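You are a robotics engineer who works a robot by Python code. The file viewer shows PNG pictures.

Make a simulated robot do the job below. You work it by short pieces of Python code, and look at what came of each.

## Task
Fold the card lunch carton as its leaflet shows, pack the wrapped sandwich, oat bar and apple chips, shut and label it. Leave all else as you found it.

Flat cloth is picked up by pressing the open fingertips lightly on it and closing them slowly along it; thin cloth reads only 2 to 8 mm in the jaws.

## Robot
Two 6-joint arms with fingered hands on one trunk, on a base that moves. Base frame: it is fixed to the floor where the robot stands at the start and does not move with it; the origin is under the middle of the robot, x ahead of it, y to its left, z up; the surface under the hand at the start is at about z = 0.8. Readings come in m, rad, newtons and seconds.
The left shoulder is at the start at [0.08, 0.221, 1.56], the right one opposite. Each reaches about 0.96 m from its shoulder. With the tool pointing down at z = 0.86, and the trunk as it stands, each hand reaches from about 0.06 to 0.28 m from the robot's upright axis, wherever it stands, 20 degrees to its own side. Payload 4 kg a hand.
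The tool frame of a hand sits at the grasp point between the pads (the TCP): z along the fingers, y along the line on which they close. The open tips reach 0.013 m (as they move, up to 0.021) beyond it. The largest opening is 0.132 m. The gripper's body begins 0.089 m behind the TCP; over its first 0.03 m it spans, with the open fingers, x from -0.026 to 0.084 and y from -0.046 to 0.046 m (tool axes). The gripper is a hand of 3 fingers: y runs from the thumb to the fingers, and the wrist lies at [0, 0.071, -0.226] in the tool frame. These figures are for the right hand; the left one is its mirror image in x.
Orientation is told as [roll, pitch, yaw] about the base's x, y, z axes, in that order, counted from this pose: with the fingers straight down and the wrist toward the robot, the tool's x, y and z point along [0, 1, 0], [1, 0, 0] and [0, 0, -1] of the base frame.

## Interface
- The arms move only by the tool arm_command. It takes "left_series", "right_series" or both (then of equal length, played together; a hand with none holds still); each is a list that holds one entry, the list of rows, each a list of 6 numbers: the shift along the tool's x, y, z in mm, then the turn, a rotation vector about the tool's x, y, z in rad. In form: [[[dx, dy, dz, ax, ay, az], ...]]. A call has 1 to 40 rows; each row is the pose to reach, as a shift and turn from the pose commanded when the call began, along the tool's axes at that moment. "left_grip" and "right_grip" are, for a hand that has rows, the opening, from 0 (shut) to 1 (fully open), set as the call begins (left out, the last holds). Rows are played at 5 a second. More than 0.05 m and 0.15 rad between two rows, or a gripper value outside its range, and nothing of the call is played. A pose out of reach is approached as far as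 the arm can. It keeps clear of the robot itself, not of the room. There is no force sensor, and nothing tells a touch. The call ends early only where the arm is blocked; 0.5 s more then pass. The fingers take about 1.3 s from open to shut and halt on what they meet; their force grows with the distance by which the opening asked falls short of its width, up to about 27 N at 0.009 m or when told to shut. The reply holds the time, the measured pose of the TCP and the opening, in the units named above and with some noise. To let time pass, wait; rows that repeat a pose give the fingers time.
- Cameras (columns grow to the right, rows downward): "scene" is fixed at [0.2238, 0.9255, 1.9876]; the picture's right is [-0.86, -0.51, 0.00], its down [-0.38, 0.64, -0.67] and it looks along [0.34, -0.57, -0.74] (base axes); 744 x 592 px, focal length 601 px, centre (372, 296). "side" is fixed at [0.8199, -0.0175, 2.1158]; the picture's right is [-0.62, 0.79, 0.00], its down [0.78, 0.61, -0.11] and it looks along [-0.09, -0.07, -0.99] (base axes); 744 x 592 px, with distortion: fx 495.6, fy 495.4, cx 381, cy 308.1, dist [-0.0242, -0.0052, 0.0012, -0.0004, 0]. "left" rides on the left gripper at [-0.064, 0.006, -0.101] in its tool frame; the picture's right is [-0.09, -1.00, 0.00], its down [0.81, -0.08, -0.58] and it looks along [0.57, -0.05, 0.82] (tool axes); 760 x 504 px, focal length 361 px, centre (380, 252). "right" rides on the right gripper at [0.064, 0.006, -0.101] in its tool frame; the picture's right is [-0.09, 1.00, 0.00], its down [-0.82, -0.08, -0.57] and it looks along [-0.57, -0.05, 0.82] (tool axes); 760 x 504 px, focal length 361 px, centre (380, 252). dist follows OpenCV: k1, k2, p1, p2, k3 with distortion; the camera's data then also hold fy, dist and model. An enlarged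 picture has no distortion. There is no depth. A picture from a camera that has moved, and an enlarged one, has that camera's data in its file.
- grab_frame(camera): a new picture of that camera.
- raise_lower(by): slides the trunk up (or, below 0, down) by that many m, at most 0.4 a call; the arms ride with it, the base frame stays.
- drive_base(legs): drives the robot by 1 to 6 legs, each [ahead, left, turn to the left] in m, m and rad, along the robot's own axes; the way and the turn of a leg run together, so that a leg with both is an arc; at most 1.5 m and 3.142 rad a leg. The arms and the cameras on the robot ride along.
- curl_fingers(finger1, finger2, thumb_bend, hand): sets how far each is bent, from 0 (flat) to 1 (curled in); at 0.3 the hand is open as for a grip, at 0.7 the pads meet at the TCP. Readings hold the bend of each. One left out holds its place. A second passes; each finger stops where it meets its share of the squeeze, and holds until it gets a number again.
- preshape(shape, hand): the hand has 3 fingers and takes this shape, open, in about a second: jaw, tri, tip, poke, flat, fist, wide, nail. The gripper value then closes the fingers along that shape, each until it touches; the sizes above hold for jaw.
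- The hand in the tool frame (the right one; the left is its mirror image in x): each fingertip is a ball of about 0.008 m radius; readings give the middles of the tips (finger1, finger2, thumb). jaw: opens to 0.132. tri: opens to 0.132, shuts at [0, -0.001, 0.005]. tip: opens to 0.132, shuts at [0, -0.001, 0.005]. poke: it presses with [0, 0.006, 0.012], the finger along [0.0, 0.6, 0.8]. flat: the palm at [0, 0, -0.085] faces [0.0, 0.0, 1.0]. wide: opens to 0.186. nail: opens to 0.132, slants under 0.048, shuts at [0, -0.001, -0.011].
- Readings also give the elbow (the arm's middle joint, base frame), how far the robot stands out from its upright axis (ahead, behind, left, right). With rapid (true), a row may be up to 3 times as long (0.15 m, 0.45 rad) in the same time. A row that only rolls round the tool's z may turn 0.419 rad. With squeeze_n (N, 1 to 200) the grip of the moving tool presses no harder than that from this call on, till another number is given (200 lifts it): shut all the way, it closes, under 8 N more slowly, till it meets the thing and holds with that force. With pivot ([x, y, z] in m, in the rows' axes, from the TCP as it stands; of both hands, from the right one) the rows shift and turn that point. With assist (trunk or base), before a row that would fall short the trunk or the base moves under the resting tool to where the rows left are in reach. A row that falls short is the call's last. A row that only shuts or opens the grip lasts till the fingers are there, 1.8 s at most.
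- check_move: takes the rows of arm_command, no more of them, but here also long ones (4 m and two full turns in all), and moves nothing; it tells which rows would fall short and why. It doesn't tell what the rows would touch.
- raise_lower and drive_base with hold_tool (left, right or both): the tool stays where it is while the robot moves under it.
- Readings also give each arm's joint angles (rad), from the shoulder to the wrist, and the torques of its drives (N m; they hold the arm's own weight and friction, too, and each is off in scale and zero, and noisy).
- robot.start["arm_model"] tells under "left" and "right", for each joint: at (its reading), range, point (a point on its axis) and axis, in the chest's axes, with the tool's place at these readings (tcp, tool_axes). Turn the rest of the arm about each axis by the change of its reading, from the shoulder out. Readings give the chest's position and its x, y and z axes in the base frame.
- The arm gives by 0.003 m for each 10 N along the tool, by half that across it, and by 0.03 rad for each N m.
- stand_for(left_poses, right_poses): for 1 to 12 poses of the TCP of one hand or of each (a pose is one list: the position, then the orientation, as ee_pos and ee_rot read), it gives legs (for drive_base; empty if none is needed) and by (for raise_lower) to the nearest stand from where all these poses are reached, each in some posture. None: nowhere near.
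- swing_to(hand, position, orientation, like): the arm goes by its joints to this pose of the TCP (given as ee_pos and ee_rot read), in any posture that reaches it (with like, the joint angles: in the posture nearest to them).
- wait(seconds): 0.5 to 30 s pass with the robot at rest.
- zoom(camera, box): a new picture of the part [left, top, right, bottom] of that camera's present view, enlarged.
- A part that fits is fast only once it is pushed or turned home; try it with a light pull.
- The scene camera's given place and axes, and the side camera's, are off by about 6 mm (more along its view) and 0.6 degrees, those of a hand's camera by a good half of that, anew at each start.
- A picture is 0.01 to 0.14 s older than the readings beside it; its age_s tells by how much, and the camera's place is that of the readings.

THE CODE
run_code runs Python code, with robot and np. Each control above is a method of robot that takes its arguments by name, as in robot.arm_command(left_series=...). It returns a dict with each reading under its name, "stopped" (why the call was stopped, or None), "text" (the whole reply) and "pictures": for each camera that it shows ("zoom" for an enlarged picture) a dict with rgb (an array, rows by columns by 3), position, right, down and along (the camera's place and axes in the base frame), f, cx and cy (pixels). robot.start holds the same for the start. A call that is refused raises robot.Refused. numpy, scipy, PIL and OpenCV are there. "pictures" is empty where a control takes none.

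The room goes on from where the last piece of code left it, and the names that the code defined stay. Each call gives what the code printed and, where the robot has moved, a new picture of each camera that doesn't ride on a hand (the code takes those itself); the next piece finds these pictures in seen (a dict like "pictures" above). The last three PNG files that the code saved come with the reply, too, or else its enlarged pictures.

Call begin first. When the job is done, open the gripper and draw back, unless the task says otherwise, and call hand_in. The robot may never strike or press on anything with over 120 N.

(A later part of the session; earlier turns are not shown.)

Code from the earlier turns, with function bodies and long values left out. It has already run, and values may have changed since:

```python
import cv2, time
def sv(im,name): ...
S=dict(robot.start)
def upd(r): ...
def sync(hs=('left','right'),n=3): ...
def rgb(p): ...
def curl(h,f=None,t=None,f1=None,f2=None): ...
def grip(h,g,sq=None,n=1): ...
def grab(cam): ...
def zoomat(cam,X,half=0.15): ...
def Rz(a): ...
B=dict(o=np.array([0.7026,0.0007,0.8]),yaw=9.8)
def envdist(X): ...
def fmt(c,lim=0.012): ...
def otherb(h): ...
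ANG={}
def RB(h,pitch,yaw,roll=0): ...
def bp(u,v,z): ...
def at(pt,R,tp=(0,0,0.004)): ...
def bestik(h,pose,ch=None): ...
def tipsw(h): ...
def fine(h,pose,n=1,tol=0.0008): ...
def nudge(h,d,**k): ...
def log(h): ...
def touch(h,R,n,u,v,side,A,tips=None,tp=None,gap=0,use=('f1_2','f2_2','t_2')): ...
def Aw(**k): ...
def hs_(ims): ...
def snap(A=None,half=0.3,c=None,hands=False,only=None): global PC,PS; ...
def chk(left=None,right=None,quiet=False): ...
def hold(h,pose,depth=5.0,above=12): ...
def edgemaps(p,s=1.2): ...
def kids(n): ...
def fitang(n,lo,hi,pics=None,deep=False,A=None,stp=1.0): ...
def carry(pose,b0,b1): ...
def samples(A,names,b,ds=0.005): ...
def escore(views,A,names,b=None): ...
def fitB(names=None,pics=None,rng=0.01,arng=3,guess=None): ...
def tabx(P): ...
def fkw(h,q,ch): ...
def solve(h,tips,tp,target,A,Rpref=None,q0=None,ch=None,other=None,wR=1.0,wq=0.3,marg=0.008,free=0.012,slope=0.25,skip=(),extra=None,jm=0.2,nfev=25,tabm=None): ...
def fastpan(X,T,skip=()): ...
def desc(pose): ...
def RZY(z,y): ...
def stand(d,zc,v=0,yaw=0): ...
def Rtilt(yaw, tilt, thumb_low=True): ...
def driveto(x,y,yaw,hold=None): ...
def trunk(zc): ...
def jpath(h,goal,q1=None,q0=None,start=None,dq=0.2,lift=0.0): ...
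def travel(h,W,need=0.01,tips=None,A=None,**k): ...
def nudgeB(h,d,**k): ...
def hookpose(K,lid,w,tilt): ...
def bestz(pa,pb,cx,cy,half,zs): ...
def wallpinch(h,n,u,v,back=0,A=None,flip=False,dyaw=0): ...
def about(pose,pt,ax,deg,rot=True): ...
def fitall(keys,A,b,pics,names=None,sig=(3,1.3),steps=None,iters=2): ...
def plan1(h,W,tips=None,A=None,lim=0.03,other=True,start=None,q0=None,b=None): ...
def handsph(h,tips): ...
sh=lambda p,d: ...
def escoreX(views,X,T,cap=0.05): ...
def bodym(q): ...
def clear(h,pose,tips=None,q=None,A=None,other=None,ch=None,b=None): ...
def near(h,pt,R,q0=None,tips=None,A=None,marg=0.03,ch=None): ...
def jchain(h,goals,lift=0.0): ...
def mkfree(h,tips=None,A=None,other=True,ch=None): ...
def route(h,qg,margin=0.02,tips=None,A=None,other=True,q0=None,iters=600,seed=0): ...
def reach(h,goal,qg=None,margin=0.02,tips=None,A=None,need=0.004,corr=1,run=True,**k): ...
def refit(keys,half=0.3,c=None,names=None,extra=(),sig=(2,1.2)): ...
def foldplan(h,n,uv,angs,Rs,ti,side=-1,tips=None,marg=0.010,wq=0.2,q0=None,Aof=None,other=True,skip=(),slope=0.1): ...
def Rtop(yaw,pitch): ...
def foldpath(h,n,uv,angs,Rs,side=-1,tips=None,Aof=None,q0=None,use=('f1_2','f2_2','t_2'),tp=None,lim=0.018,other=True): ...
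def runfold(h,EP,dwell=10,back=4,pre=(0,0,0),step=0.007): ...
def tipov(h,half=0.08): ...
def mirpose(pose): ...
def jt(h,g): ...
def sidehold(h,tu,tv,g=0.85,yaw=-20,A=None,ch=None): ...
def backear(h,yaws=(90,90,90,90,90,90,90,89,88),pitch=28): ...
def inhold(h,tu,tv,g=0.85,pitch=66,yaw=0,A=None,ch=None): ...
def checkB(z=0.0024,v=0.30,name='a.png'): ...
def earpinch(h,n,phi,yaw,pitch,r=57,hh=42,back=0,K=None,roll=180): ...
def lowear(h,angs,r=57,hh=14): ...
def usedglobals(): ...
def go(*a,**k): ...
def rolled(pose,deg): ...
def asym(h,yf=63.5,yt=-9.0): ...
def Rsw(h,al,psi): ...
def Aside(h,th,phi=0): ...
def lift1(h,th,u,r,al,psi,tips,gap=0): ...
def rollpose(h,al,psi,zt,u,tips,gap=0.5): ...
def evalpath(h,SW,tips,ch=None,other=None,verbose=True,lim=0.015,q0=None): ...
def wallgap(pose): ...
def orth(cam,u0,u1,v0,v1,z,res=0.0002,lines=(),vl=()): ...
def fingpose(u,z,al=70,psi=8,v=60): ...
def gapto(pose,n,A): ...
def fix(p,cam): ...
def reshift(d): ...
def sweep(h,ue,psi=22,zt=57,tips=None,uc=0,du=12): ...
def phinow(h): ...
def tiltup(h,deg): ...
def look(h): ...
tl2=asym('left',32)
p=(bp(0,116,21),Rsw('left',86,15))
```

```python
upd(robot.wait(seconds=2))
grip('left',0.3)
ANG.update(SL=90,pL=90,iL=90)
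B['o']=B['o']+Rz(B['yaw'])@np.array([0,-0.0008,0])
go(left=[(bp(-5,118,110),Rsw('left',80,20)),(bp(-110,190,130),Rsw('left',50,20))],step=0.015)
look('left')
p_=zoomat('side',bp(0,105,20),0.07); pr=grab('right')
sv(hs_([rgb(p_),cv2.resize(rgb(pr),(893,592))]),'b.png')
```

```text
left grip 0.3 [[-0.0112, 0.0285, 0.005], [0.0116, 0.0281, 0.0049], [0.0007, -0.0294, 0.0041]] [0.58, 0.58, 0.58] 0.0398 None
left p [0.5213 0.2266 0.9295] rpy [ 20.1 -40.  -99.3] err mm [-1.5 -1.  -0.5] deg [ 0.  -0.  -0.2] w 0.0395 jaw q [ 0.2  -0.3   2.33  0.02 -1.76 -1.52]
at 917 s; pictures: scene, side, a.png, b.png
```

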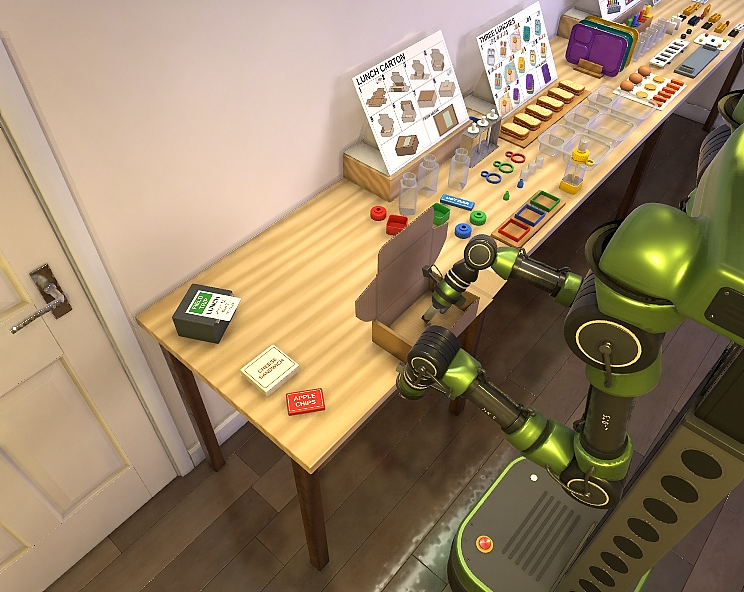

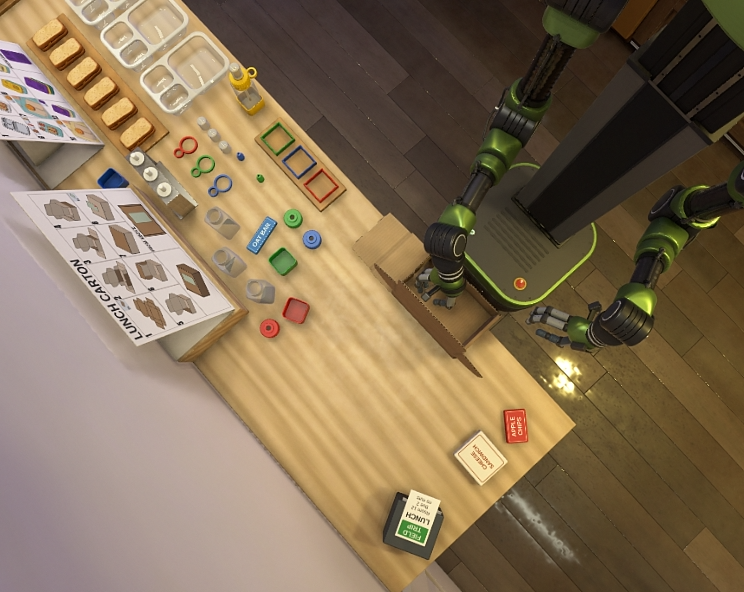

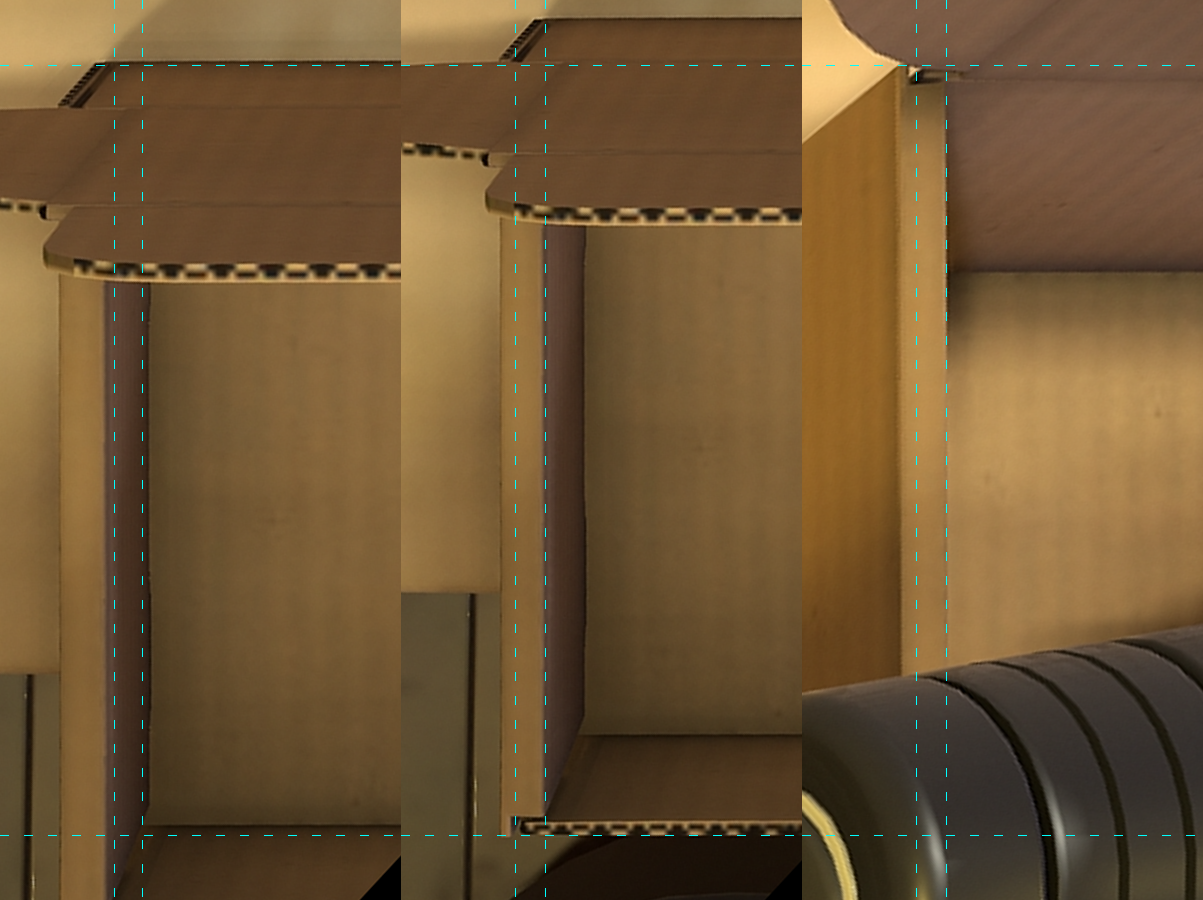

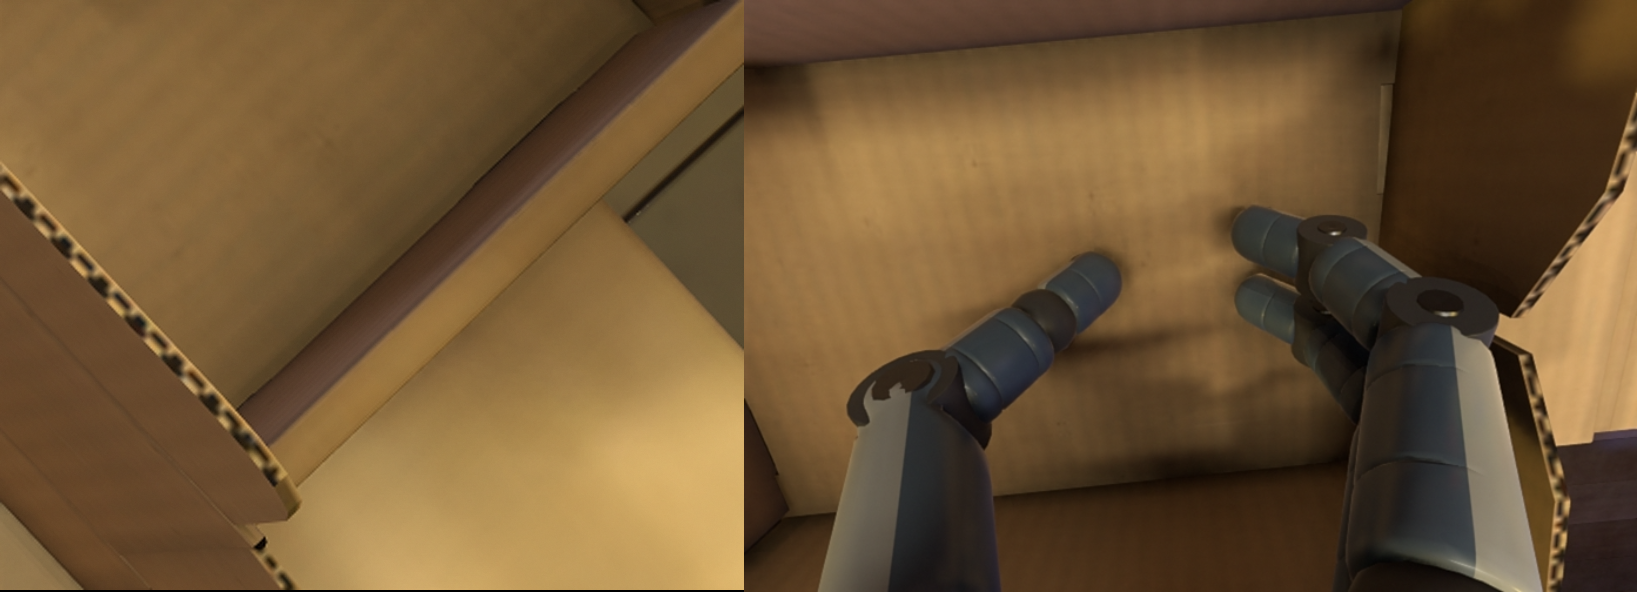

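```python
nudge('right',[0,0,20],quiet=True); sync('right',1)
tp_=S['right_fingertips']
for yw in (0,5,10):
    pose=at(bp(-52,-52,18),RB('right',98,yw)); print(yw,np.round(wallgap(pose),1),fmt(clear('right',pose,tp_,bestik('right',pose)[0],None,otherb('right')),0.02))
```

```text
0 [15.3  4.2] eFR:2(f2_0) F:4(f2_2) base:6(f1_2) table:8(f1_2) lid:16(cam)
5 [13.   6.4] eFR:2(f2_0) base:6(f1_2) F:6(f2_2) table:8(f1_2) lid:16(cam)
10 [10.8  8.7] eFR:2(f2_0) base:6(f1_2) table:8(f1_2) F:9(f2_2) lid:17(cam)
at 919 s; pictures: scene, side
```

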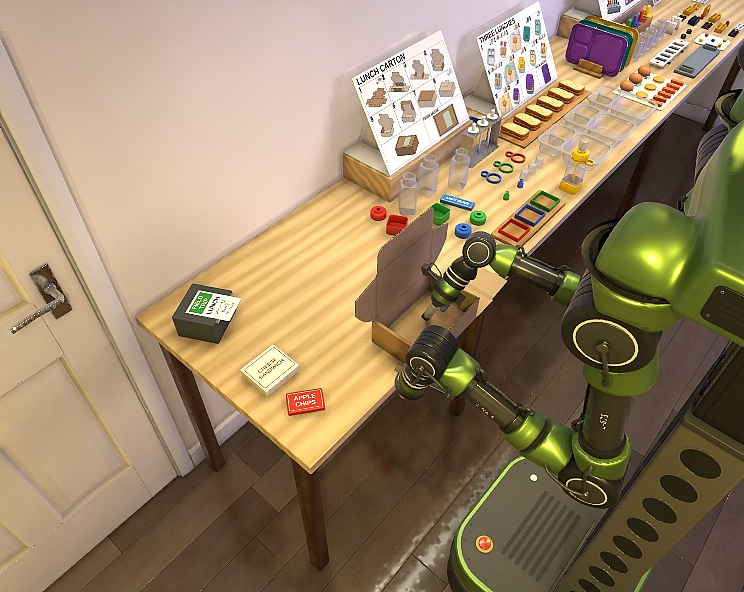

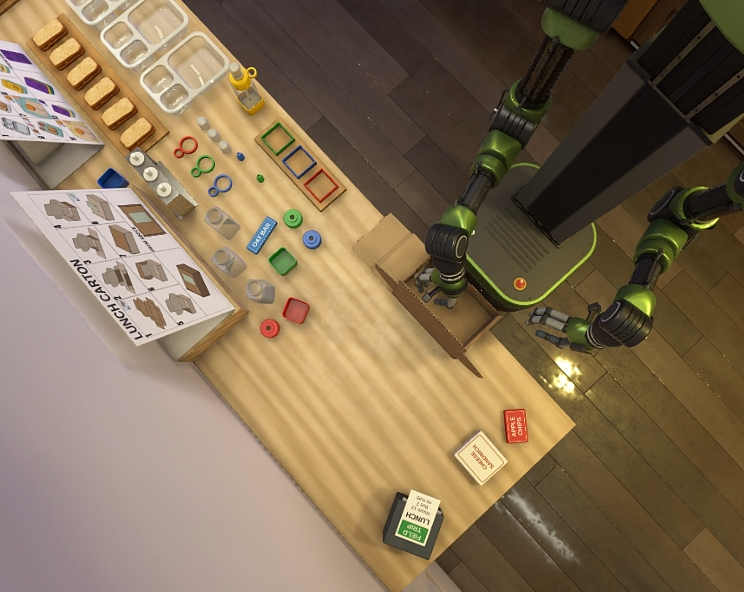

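```python
D0=at(bp(-52,-44,18),RB('right',98,0)); D1=at(bp(-63.5,-44,18),RB('right',98,0))
W=[at(bp(-40,-40,24),RB('right',86,0)),D0]
plan1('right',W)
go(right=W,step=0.01,quiet=True); fine('right',D0,1)
go(right=D1,step=0.003)
W=[at(bp(-40,-40,26),RB('right',86,0)),at(bp(-35,-40,115),RB('right',72,0)),at(bp(-110,-190,130),RB('right',60,0))]
plan1('right',W[1:],start=W[0])
go(right=W,quiet=True)
refit(['x','y','yaw'])
print(B,[np.round(tabx(bp(u,v,0))*1000) for u,v in[(0,0),(-71,-260)]])
checkB()
```

```text
r e0 m0.35 dq0.05 [-0.2  0.1  1.6  0.7 -1.7  1.9] F:4(f2_2) base:6(f1_2) table:8(f1_2) eFR:10(f2_0) eKR:15(f1_1) lid:16(cam)
right p [ 0.5435 -0.0115  0.8224] rpy [ -8.2  -0.1 -99. ] err mm [-0.4  1.2  0.4] deg [-0.   0.2  0. ] w 0.0336 jaw q [-0.25  0.14  1.61  0.71 -1.66  1.95]
right p [ 0.5323 -0.01    0.8205] rpy [ -8.3  -0.2 -99. ] err mm [-0.2  0.9 -1.5] deg [-0.2  0.3  0. ] w 0.0334 jaw q [-0.26  0.11  1.64  0.71 -1.66  1.96]
r e0 m0.21 dq0.14 [ 0.2 -0.4  2.4  0.8 -1.6  1.4] body:4(elbow) F:10(f2_1) eFR:18(f2_0) base:25(f2_2) table:27(f2_2)
score 19.1 [0.5926 0.0279 0.8   ] yaw -10.1 [0 0] {}
{'o': array([0.59259982, 0.0279447 , 0.8       ]), 'yaw': -10.125549439712282} [array([36.]), array([-37.])]
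at 926 s; pictures: scene, side, s.png, a.png
```

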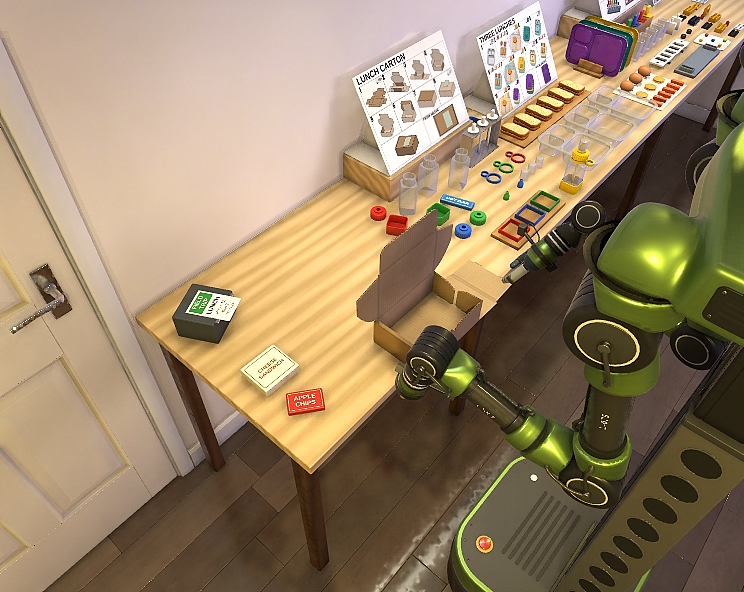

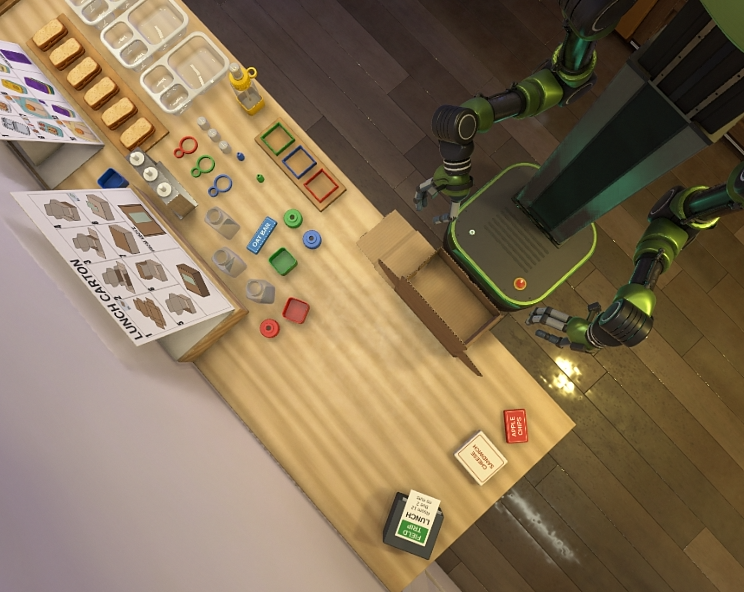

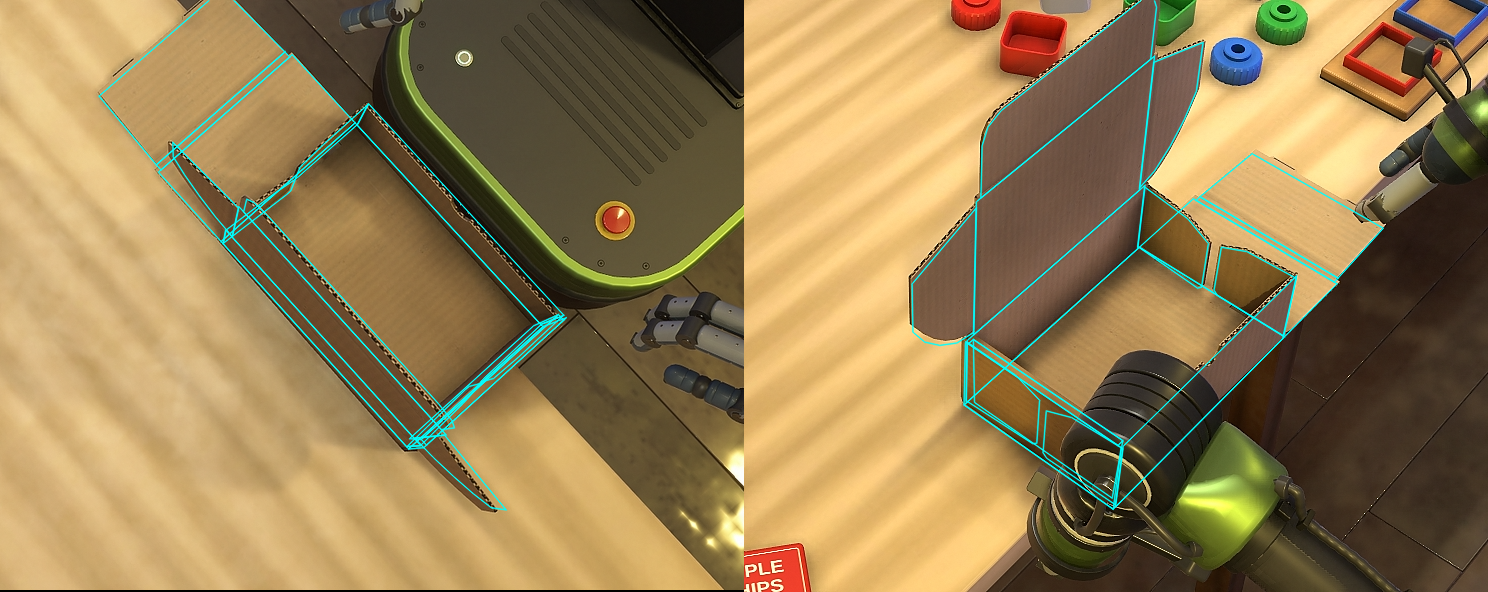

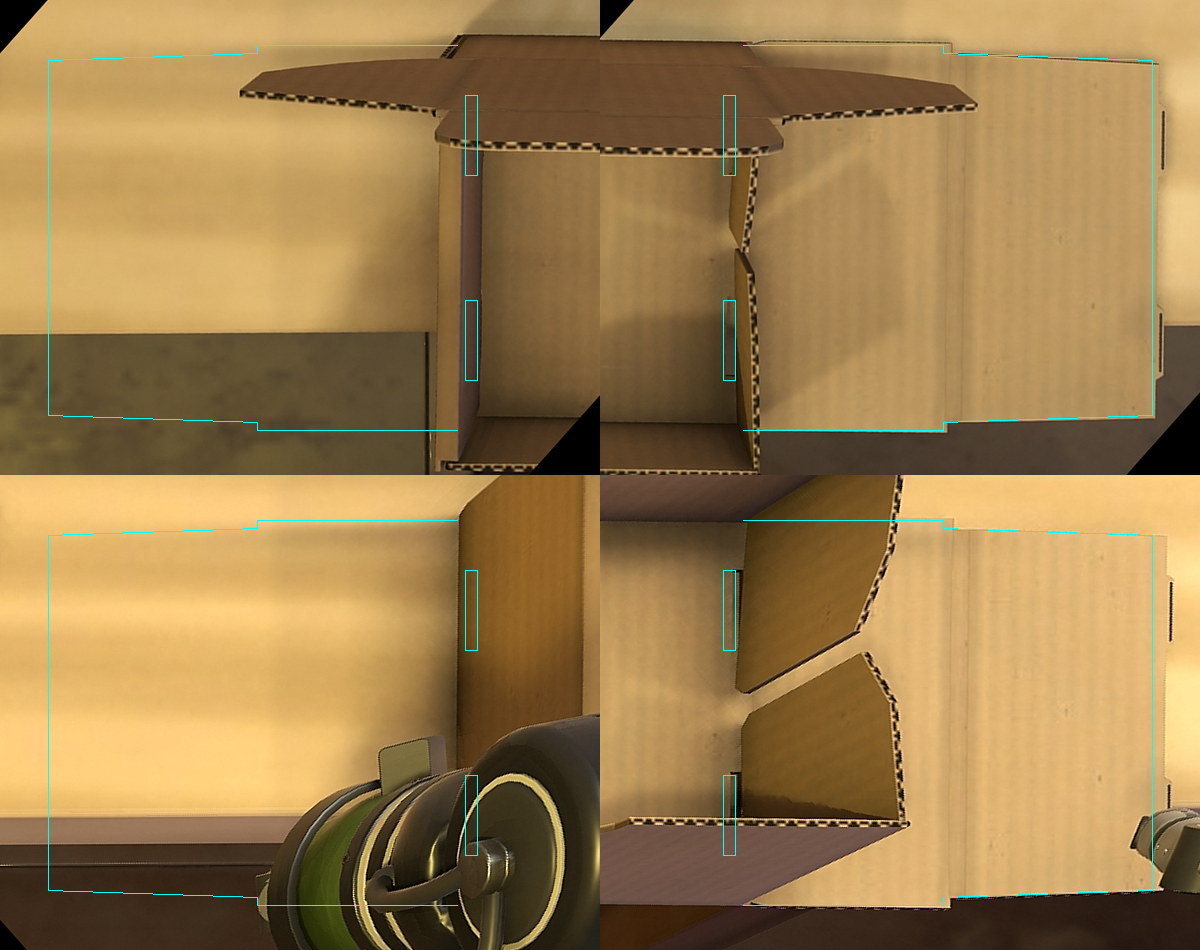

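```python
def adjB(du,dv,dyaw=0):
    B['o']=B['o']+Rz(B['yaw'])@np.array([du,dv,0])/1000; B['yaw']+=dyaw
adjB(2.2,-2.3,-0.6)
grip('left',0.25)
HI,qHI=inhold('left',5,19,0.25,72,0)
reach('left',sh(HI,(-8,0,100)))
plan1('left',[sh(HI,(0,0,12))])
hold('left',HI,depth=7)
ims=[orth(c,-95,95,-150,-30,80.2,0.00025,lines=(-77,77),vl=(-114.7,)) for c in('side','scene')]
ims.append(orth('side',-95,95,-300,-30,2.4,0.0005,lines=(-77,77),vl=(-111.6,-197.3,-280.6)))
ims[2]=np.vstack([ims[2],orth('scene',-95,95,-300,-30,2.4,0.0005,lines=(-77,77),vl=(-111.6,-197.3,-280.6))])
sv(hs_(ims),'a.png')
```

```text
left grip 0.25 [[-0.012, 0.0236, 0.005], [0.0124, 0.024, 0.0049], [-0.0001, -0.0249, 0.004]] [0.6, 0.6, 0.6] 0.0329 None
left hold e0 m0.69 [[17.0, 69.0, 17.0], [-6.0, 69.0, 10.0], [5.0, 19.0, 10.0]] [-0.3  0.   1.7  0.5 -1.3  1.7] base:-1(t_2) table:2(t_2) iL:12(f2_0) pL:15(f1_0) eKL:15(f1_0) eFL:16(f2_0) lid:17(cam) SL:18(f2_0)
l e0 m0.25 dq0.09 [-0.3  0.1  2.   0.5 -1.6  1.9] wL:21(f1_2) tuck:26(cam) lid:27(f1_2) pL:28(f2_2) iL:28(f2_2)
left p [0.5954 0.0675 0.9147] rpy [-16.7  -4.9  79.5] err mm [-3.  -1.4 -1.6] deg [-0.2  0.2  0.3] w 0.0333 jaw q [-0.33  0.05  1.98  0.5  -1.57  1.89]
l e0 m0.46 dq0.04 [-0.3  0.   1.7  0.5 -1.4  1.7] base:11(t_2) iL:12(f2_0) pL:13(f1_0) table:14(t_2) eFL:17(f2_0) eKL:17(f1_1) lid:17(cam) SL:18(f2_0) tuck:23(cam)
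left p [0.6061 0.0681 0.8291] rpy [-17.1  -5.2  79.1] err mm [-0.2  0.7  0.8] deg [ 0.1 -0.3 -0.1] w 0.0333 jaw q [-0.32  0.02  1.76  0.51 -1.35  1.75]
cmd z 9.3 meas 19.0 tips [[17.4, 67.4, 20.4], [-5.8, 68.2, 12.4], [3.9, 20.0, 14.6]] tq [ 0.26 -3.25 -2.82 -0.5  -0.96  0.38]
at 942 s; pictures: scene, side, a.png
```

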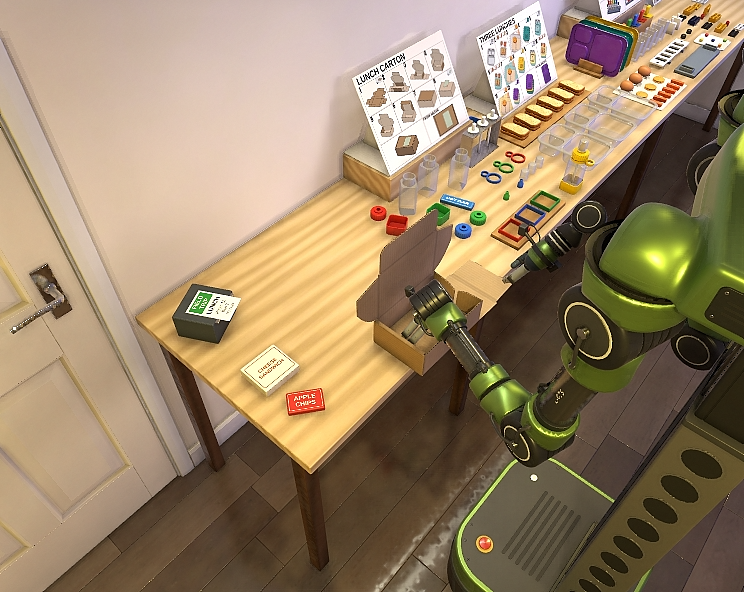

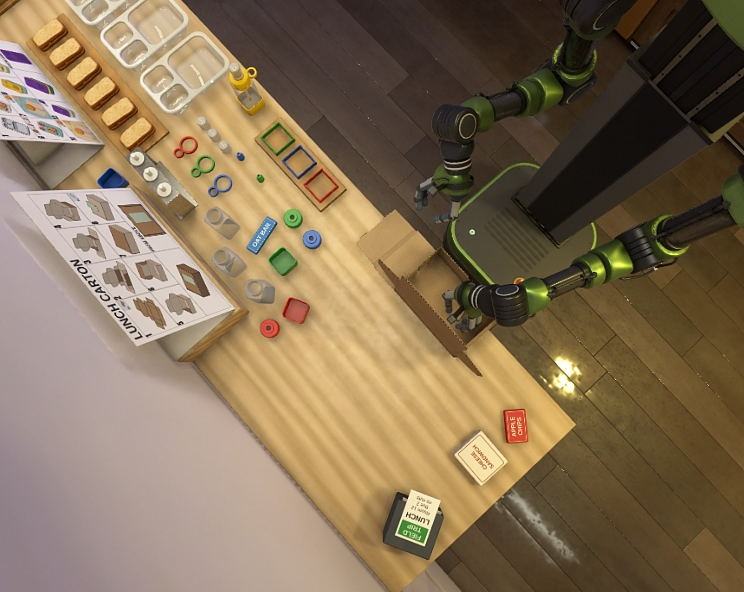

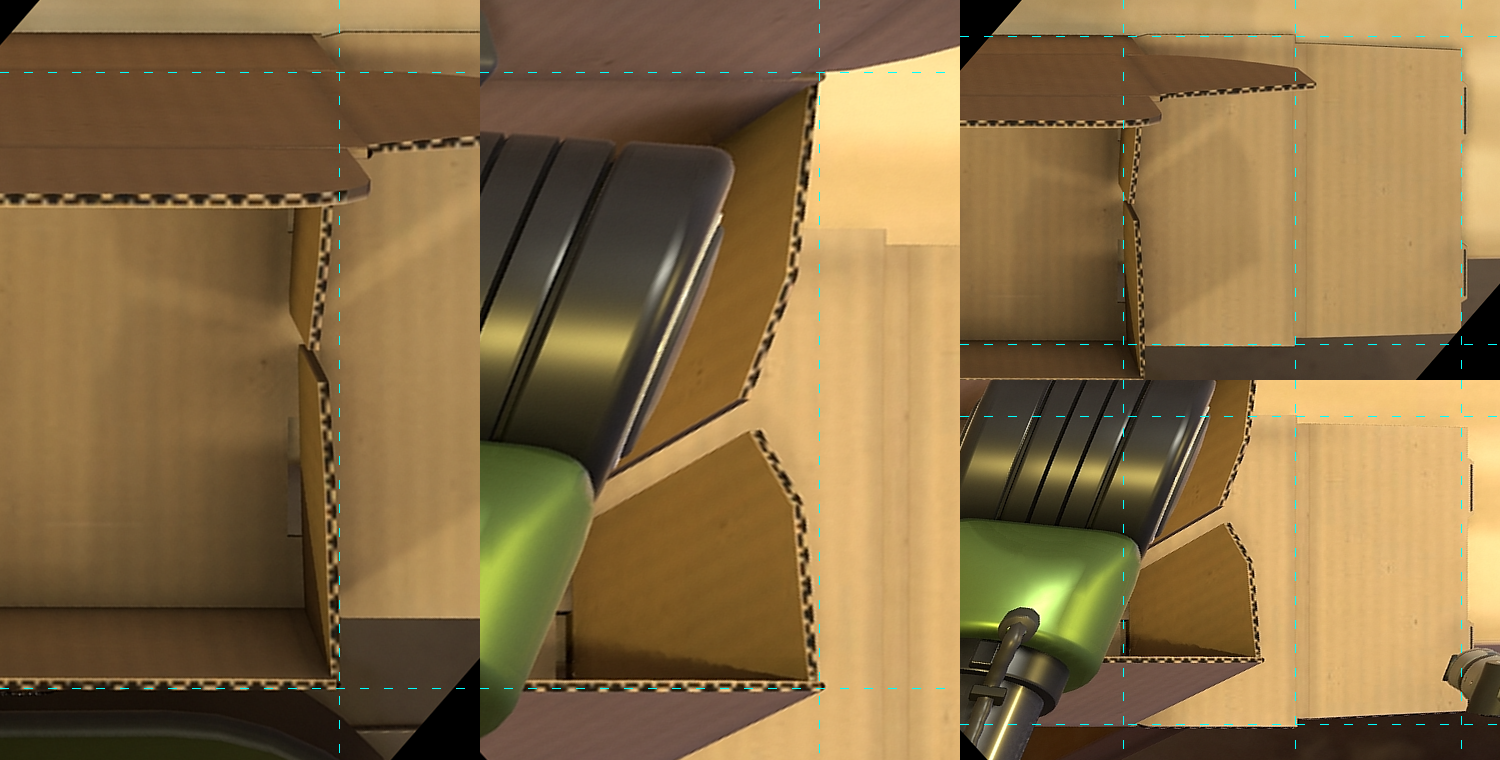

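```python
grip('right',0.85,200); curl('right',f=0.36,t=0.70)
tr=S['right_fingertips']
SW=sweep('right',-61,tips=tr,du=7)
res=evalpath('right',SW,tr,other=otherb('right'),lim=0.02)
pre1=sh(SW[0][0],(-55,0,-8)); pre2=sh(SW[0][0],(0,0,-6))
W=reach('right',pre1,res[0][3],run=False)
```

```text
right grip 0.85 [[0.0114, 0.0635, 0.0047], [-0.0121, 0.0639, 0.0054], [0.0006, -0.065, 0.004]] [0.36, 0.36, 0.36] 0.1126 None
right curl [[0.0114, 0.0635, 0.0047], [-0.0121, 0.0639, 0.0054], [-0.0002, -0.0092, 0.0038]] [0.36, 0.36, 0.7] 0.0595 None
th0 e0 m0.65 [ -63. -250.  -75.] [ 0.7  0.2  0.7  0.8 -1.4 -2.2] iR:-0(f2_1) table:9(f2_2)
th7 e0 m0.59 [ -63. -251.  -57.] [ 0.7  0.2  0.9  0.8 -1.4 -2.2] iR:0(f1_2) table:10(f2_2)
th13 e0 m0.55 [ -60. -251.  -43.] [ 0.7  0.1  0.9  0.8 -1.5 -2.1] iR:0(f1_2) table:17(f2_2)
th18 e0 m0.53 [ -56. -251.  -32.] [ 0.7  0.1  1.   0.8 -1.5 -2.1] iR:-0(f1_2) table:15(t_2)
th30 e0 m0.46 [ -56. -245.   -5.] [ 0.7  0.1  1.2  0.8 -1.5 -2. ] iR:0(f1_2) table:13(t_2)
th42 e0 m0.42 [ -56. -234.   22.] [ 0.6  0.   1.3  0.8 -1.6 -1.9] iR:-0(f1_2) table:16(t_2)
th54 e0 m0.40 [ -54. -216.   45.] [ 0.6 -0.   1.4  0.8 -1.6 -1.8] iR:-0(f1_2)
th64 e0 m0.43 [ -38. -195.   58.] [ 0.5 -0.   1.5  0.9 -1.6 -1.8] iR:-0(f1_2) table:16(t_0)
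th74 e0 m0.48 [ -13. -173.   66.] [ 0.4 -0.   1.5  0.9 -1.5 -1.7] iR:-0(f1_2) table:14(t_0)
th83 e0 m0.52 [  -2. -152.   70.] [ 0.4 -0.   1.5  0.9 -1.5 -1.6] iR:-0(f1_2) SR:14(t_2) table:17(t_0) pR:19(t_2)
al0 phi6 r42 e0 m0.57 [  -2. -131.   66.] [ 0.3 -0.   1.5  0.9 -1.4 -1.6] SR:0(t_2) iR:0(f1_2) eFR:4(t_2) eKR:9(t_2) table:14(t_0) pR:16(t_2)
al10 phi23 r40 e0 m0.57 [  -2. -129.   67.] [ 0.3 -0.1  1.6  0.7 -1.4 -1.5] SR:0(t_2) iR:1(f1_2) eFR:4(t_2) eKR:9(t_2) pR:16(t_2)
al20 phi39 r40 e0 m0.56 [  -2. -128.   67.] [ 0.2 -0.1  1.7  0.5 -1.4 -1.5] iR:0(f1_2) SR:0(t_2) eFR:4(t_2) eKR:9(t_2) pR:16(t_2)
al30 phi55 r41 e0 m0.53 [  -2. -126.   67.] [ 0.1 -0.1  1.8  0.3 -1.5 -1.4] iR:0(f1_2) SR:0(t_2) eFR:4(t_2) eKR:9(t_2) pR:16(t_2)
al40 phi71 r43 e0 m0.50 [  -2. -124.   66.] [ 0.  -0.1  1.9  0.1 -1.5 -1.3] SR:0(t_2) iR:1(f1_2) eFR:4(t_2) eKR:9(t_2) pR:16(t_2)
al50 phi84 r47 e0 m0.45 [  -2. -123.   66.] [-0.1 -0.1  1.9 -0.1 -1.6 -1.3] SR:0(t_2) iR:0(f1_2) eFR:4(t_2) eKR:9(t_2) pR:17(t_2)
al60 phi97 r51 e0 m0.39 [  -2. -121.   65.] [-0.2 -0.1  1.9 -0.3 -1.6 -1.2] SR:0(t_2) iR:1(f1_2) eFR:4(t_2) eKR:9(t_2) pR:17(t_2)
al70 phi108 r55 e0 m0.33 [  -2. -120.   63.] [-0.3 -0.   1.9 -0.4 -1.7 -1.2] SR:0(t_2) iR:1(f1_2) eFR:4(t_2) eKR:9(t_2) pR:16(t_2)
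al80 phi118 r60 e0 m0.26 [  -2. -119.   62.] [-0.4 -0.   1.9 -0.6 -1.7 -1.2] SR:0(t_2) iR:0(f1_2) eFR:4(t_2) eKR:9(t_2) pR:15(t_2)
al88 phi126 r64 e0 m0.22 [  -2. -118.   61.] [-0.5  0.   1.8 -0.8 -1.8 -1.2] SR:0(t_2) iR:1(f1_2) eFR:4(t_2) eKR:9(t_2) pR:13(t_2)
r e0 m0.11 dq0.09 [ 0.8  0.1  0.8  0.8 -1.4 -2.3] body:9(elbow) iR:19(t_2) pR:29(t_2)
at 946 s; pictures: scene, side
```

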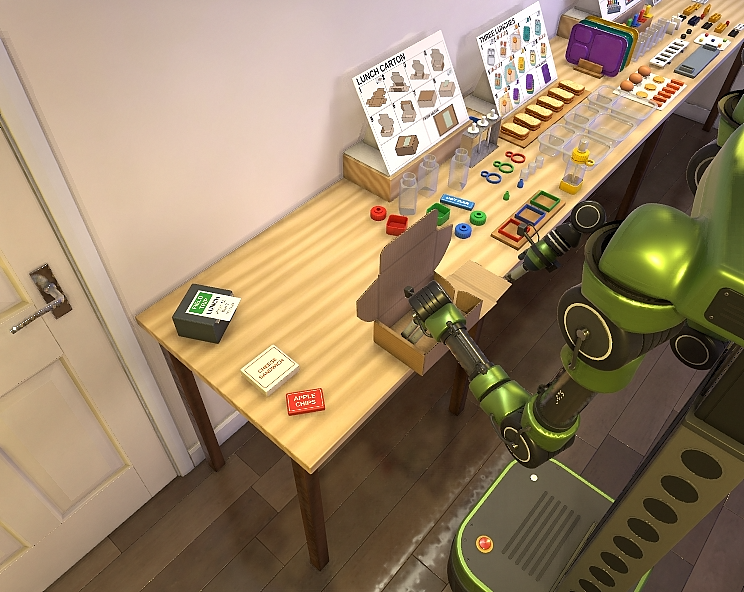

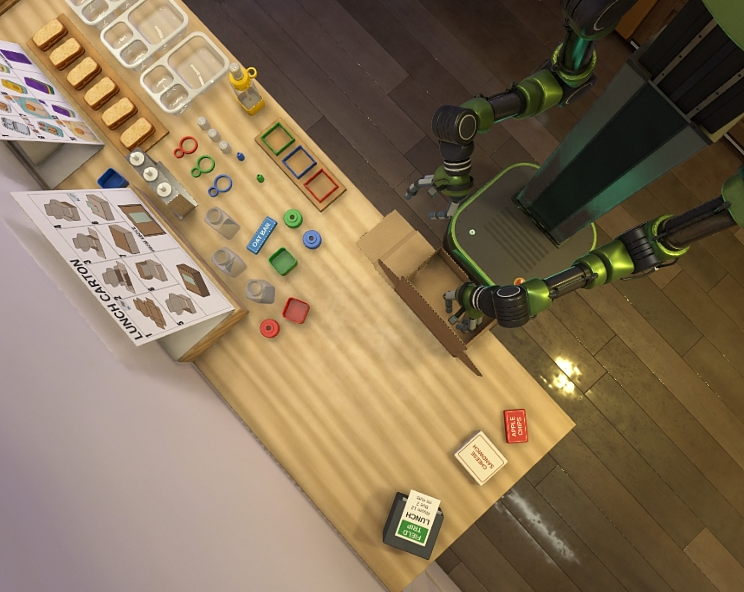

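```python
reach('right',pre1,res[0][3]); fine('right',pre1,1)
go(right=sh(pre2,(-8,0,0)),step=0.012,quiet=True); fine('right',pre2,2)
sv(tipov('right',0.08),'a.png')
```

```text
r e0 m0.11 dq0.09 [ 0.8  0.1  0.8  0.8 -1.4 -2.3] body:9(elbow) iR:19(t_2) pR:29(t_2)
right p [ 0.4316 -0.1959  0.7167] rpy [ 30.7 -90.   26.6] err mm [-0.1  2.3 -0.6] deg [-0.  0.  0.] w 0.0593 fingers q [ 0.8   0.08  0.85  0.79 -1.44 -2.3 ]
right p [ 0.4311 -0.1999  0.7179] rpy [ 51.9 -90.    5.4] err mm [-0.6 -1.7  0.6] deg [-0.  0. -0.] w 0.0593 fingers q [ 0.81  0.09  0.85  0.78 -1.44 -2.3 ]
right p [ 0.4859 -0.2084  0.7183] rpy [ 56.9 -90.    0.4] err mm [ 0.1  0.  -1. ] deg [-0.  0. -0.] w 0.0593 fingers q [ 0.7   0.23  0.65  0.85 -1.34 -2.28]
at 962 s; pictures: scene, side, a.png
```

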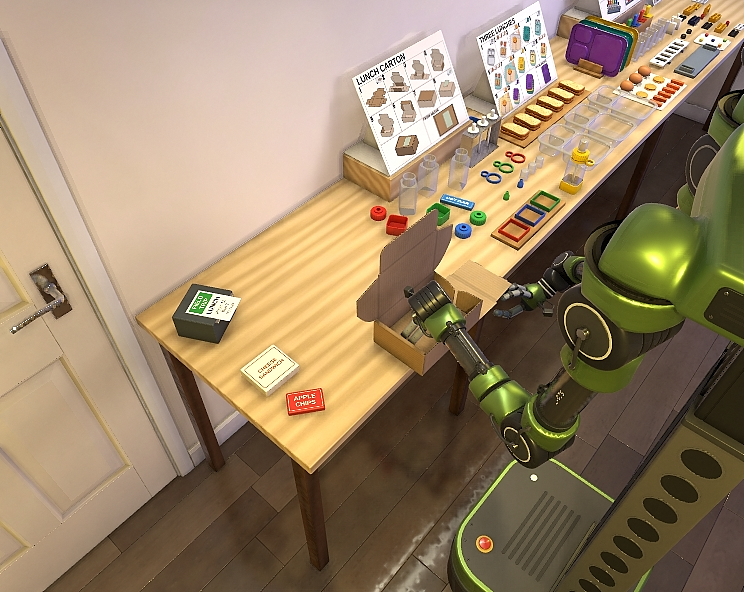

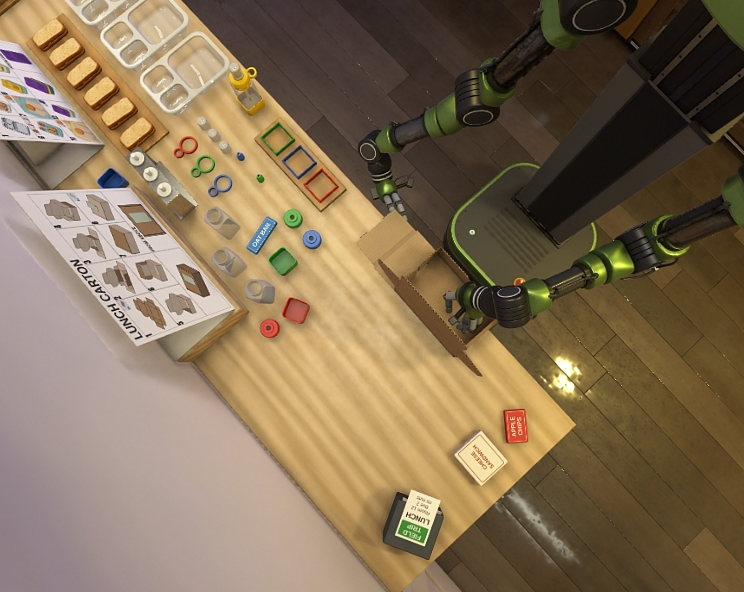

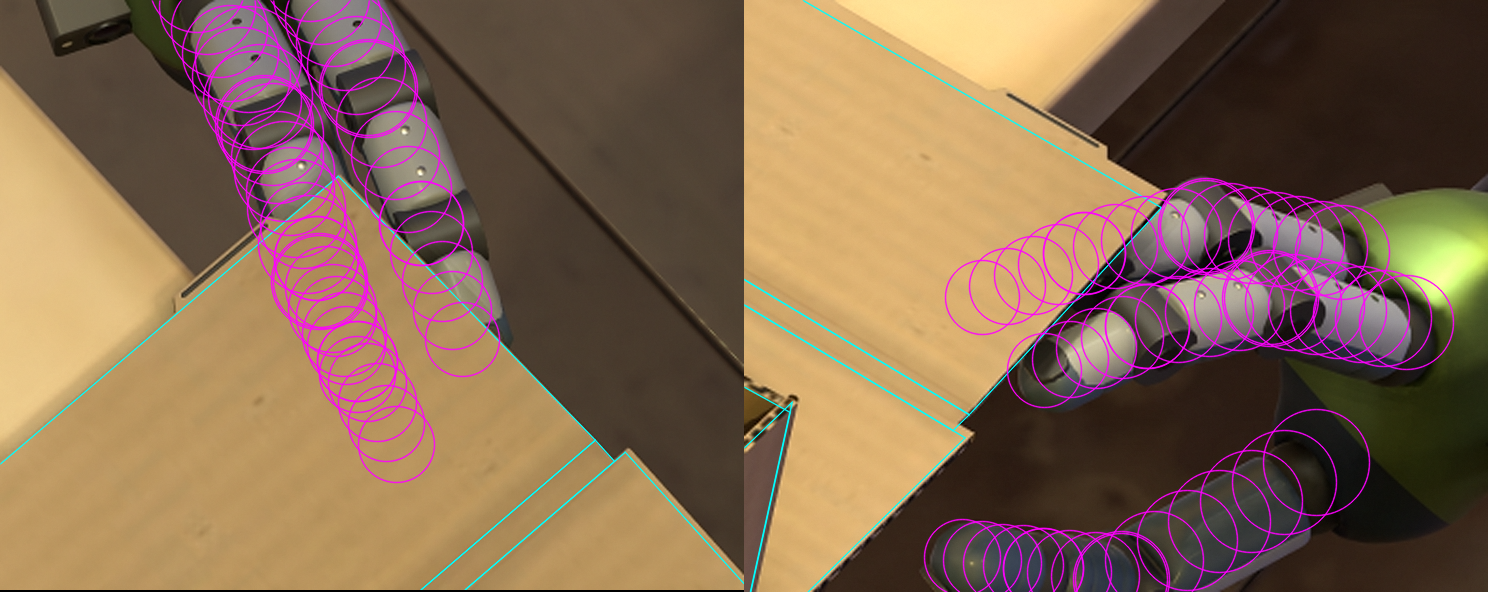

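```python
SW=sweep('right',-58,tips=tr,du=8,uc=2)
go(right=[a[0] for a in SW[:7]],step=0.007)
snap(SW[6][1],half=0.22,c=bp(0,-130,60)); log('left')
```

```text
right p [ 0.5037 -0.1798  0.8436] rpy [ 160.4  -89.9 -103.1] err mm [-1.2 -2.5 -1.2] deg [ 0.1 -0.  -0. ] w 0.0632 fingers q [ 0.61 -0.03  1.42  0.85 -1.61 -1.85]
cmd z 9.3 meas 20.5 tips [[18.9, 70.3, 21.7], [-4.6, 69.7, 13.8], [6.7, 19.2, 14.9]] tq [-2.61 -3.02 -2.94  0.74 -0.56  0.34]
at 966 s; pictures: scene, side, s.png
```

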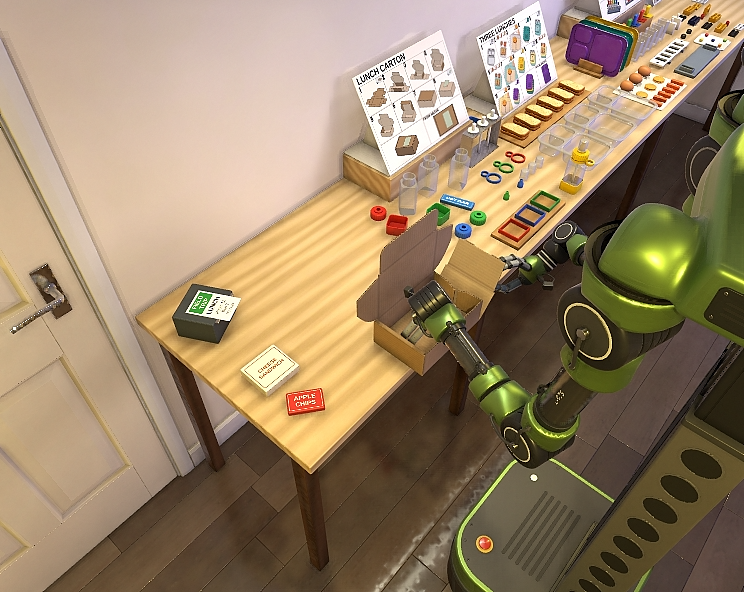

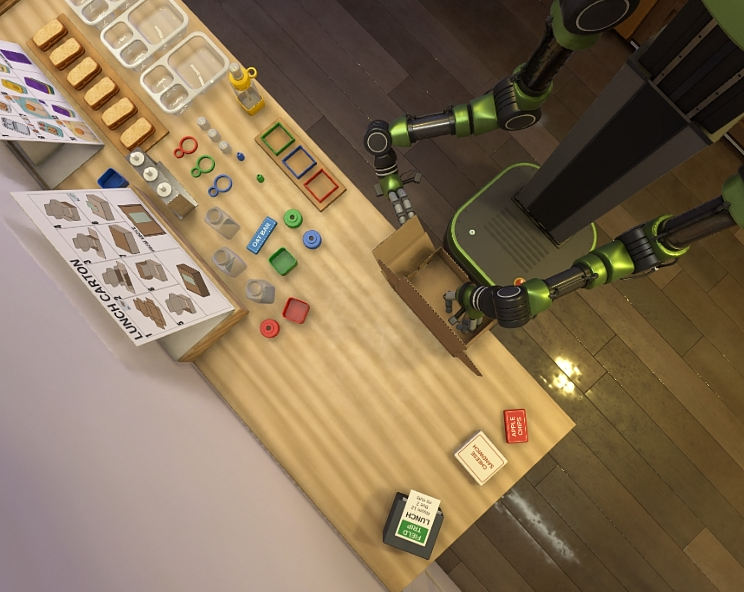

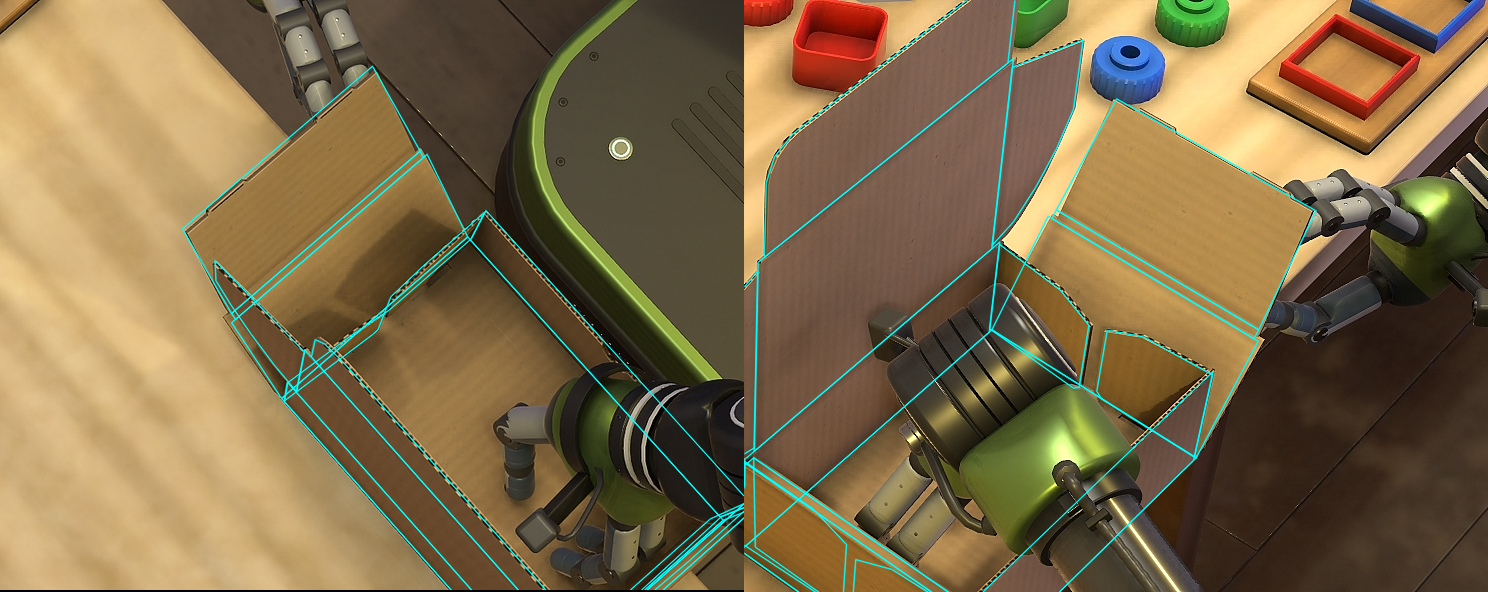

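```python
print(S['right_fingertips'],S['right_bend'])
go(right=[a[0] for a in SW[7:13]],step=0.007)
print(S['right_fingertips'],S['right_bend'])
go(right=[a[0] for a in SW[13:18]],step=0.007,ang=0.07)
snap(SW[17][1],half=0.18,c=bp(0,-100,60)); log('left'); print(S['right_fingertips'],SW[17][2])
```

```text
[[0.0118, 0.0676, 0.0018], [-0.0121, 0.0639, 0.0054], [-0.0002, -0.0092, 0.0038]] [0.34, 0.36, 0.7]
right p [ 0.5701 -0.1036  0.8662] rpy [-22.6 -70.   79.9] err mm [-0.9 -3.5 -0.6] deg [-0.1 -0.2  0.1] w 0.0564 fingers q [ 0.23 -0.08  1.73  0.53 -1.45 -1.48]
[[0.0116, 0.0641, 0.0065], [-0.0121, 0.0639, 0.0054], [0.0, -0.007, 0.0031]] [0.36, 0.36, 0.72]
right p [ 0.571  -0.0932  0.8621] rpy [-21.9 -19.9  79.4] err mm [-1.4 -0.5 -1.3] deg [-0.1  0.1  0.2] w 0.0589 fingers q [-0.28 -0.05  1.92 -0.44 -1.68 -1.18]
cmd z 9.3 meas 19.8 tips [[20.1, 69.4, 20.9], [-3.5, 70.0, 13.4], [7.1, 18.0, 14.4]] tq [-2.49 -2.3  -2.7   0.58 -0.65  0.25]
[[0.012, 0.0625, 0.0085], [-0.0121, 0.0639, 0.0054], [-0.0002, -0.0108, 0.0042]] al70 phi108 r55
at 975 s; pictures: scene, side, s.png
```

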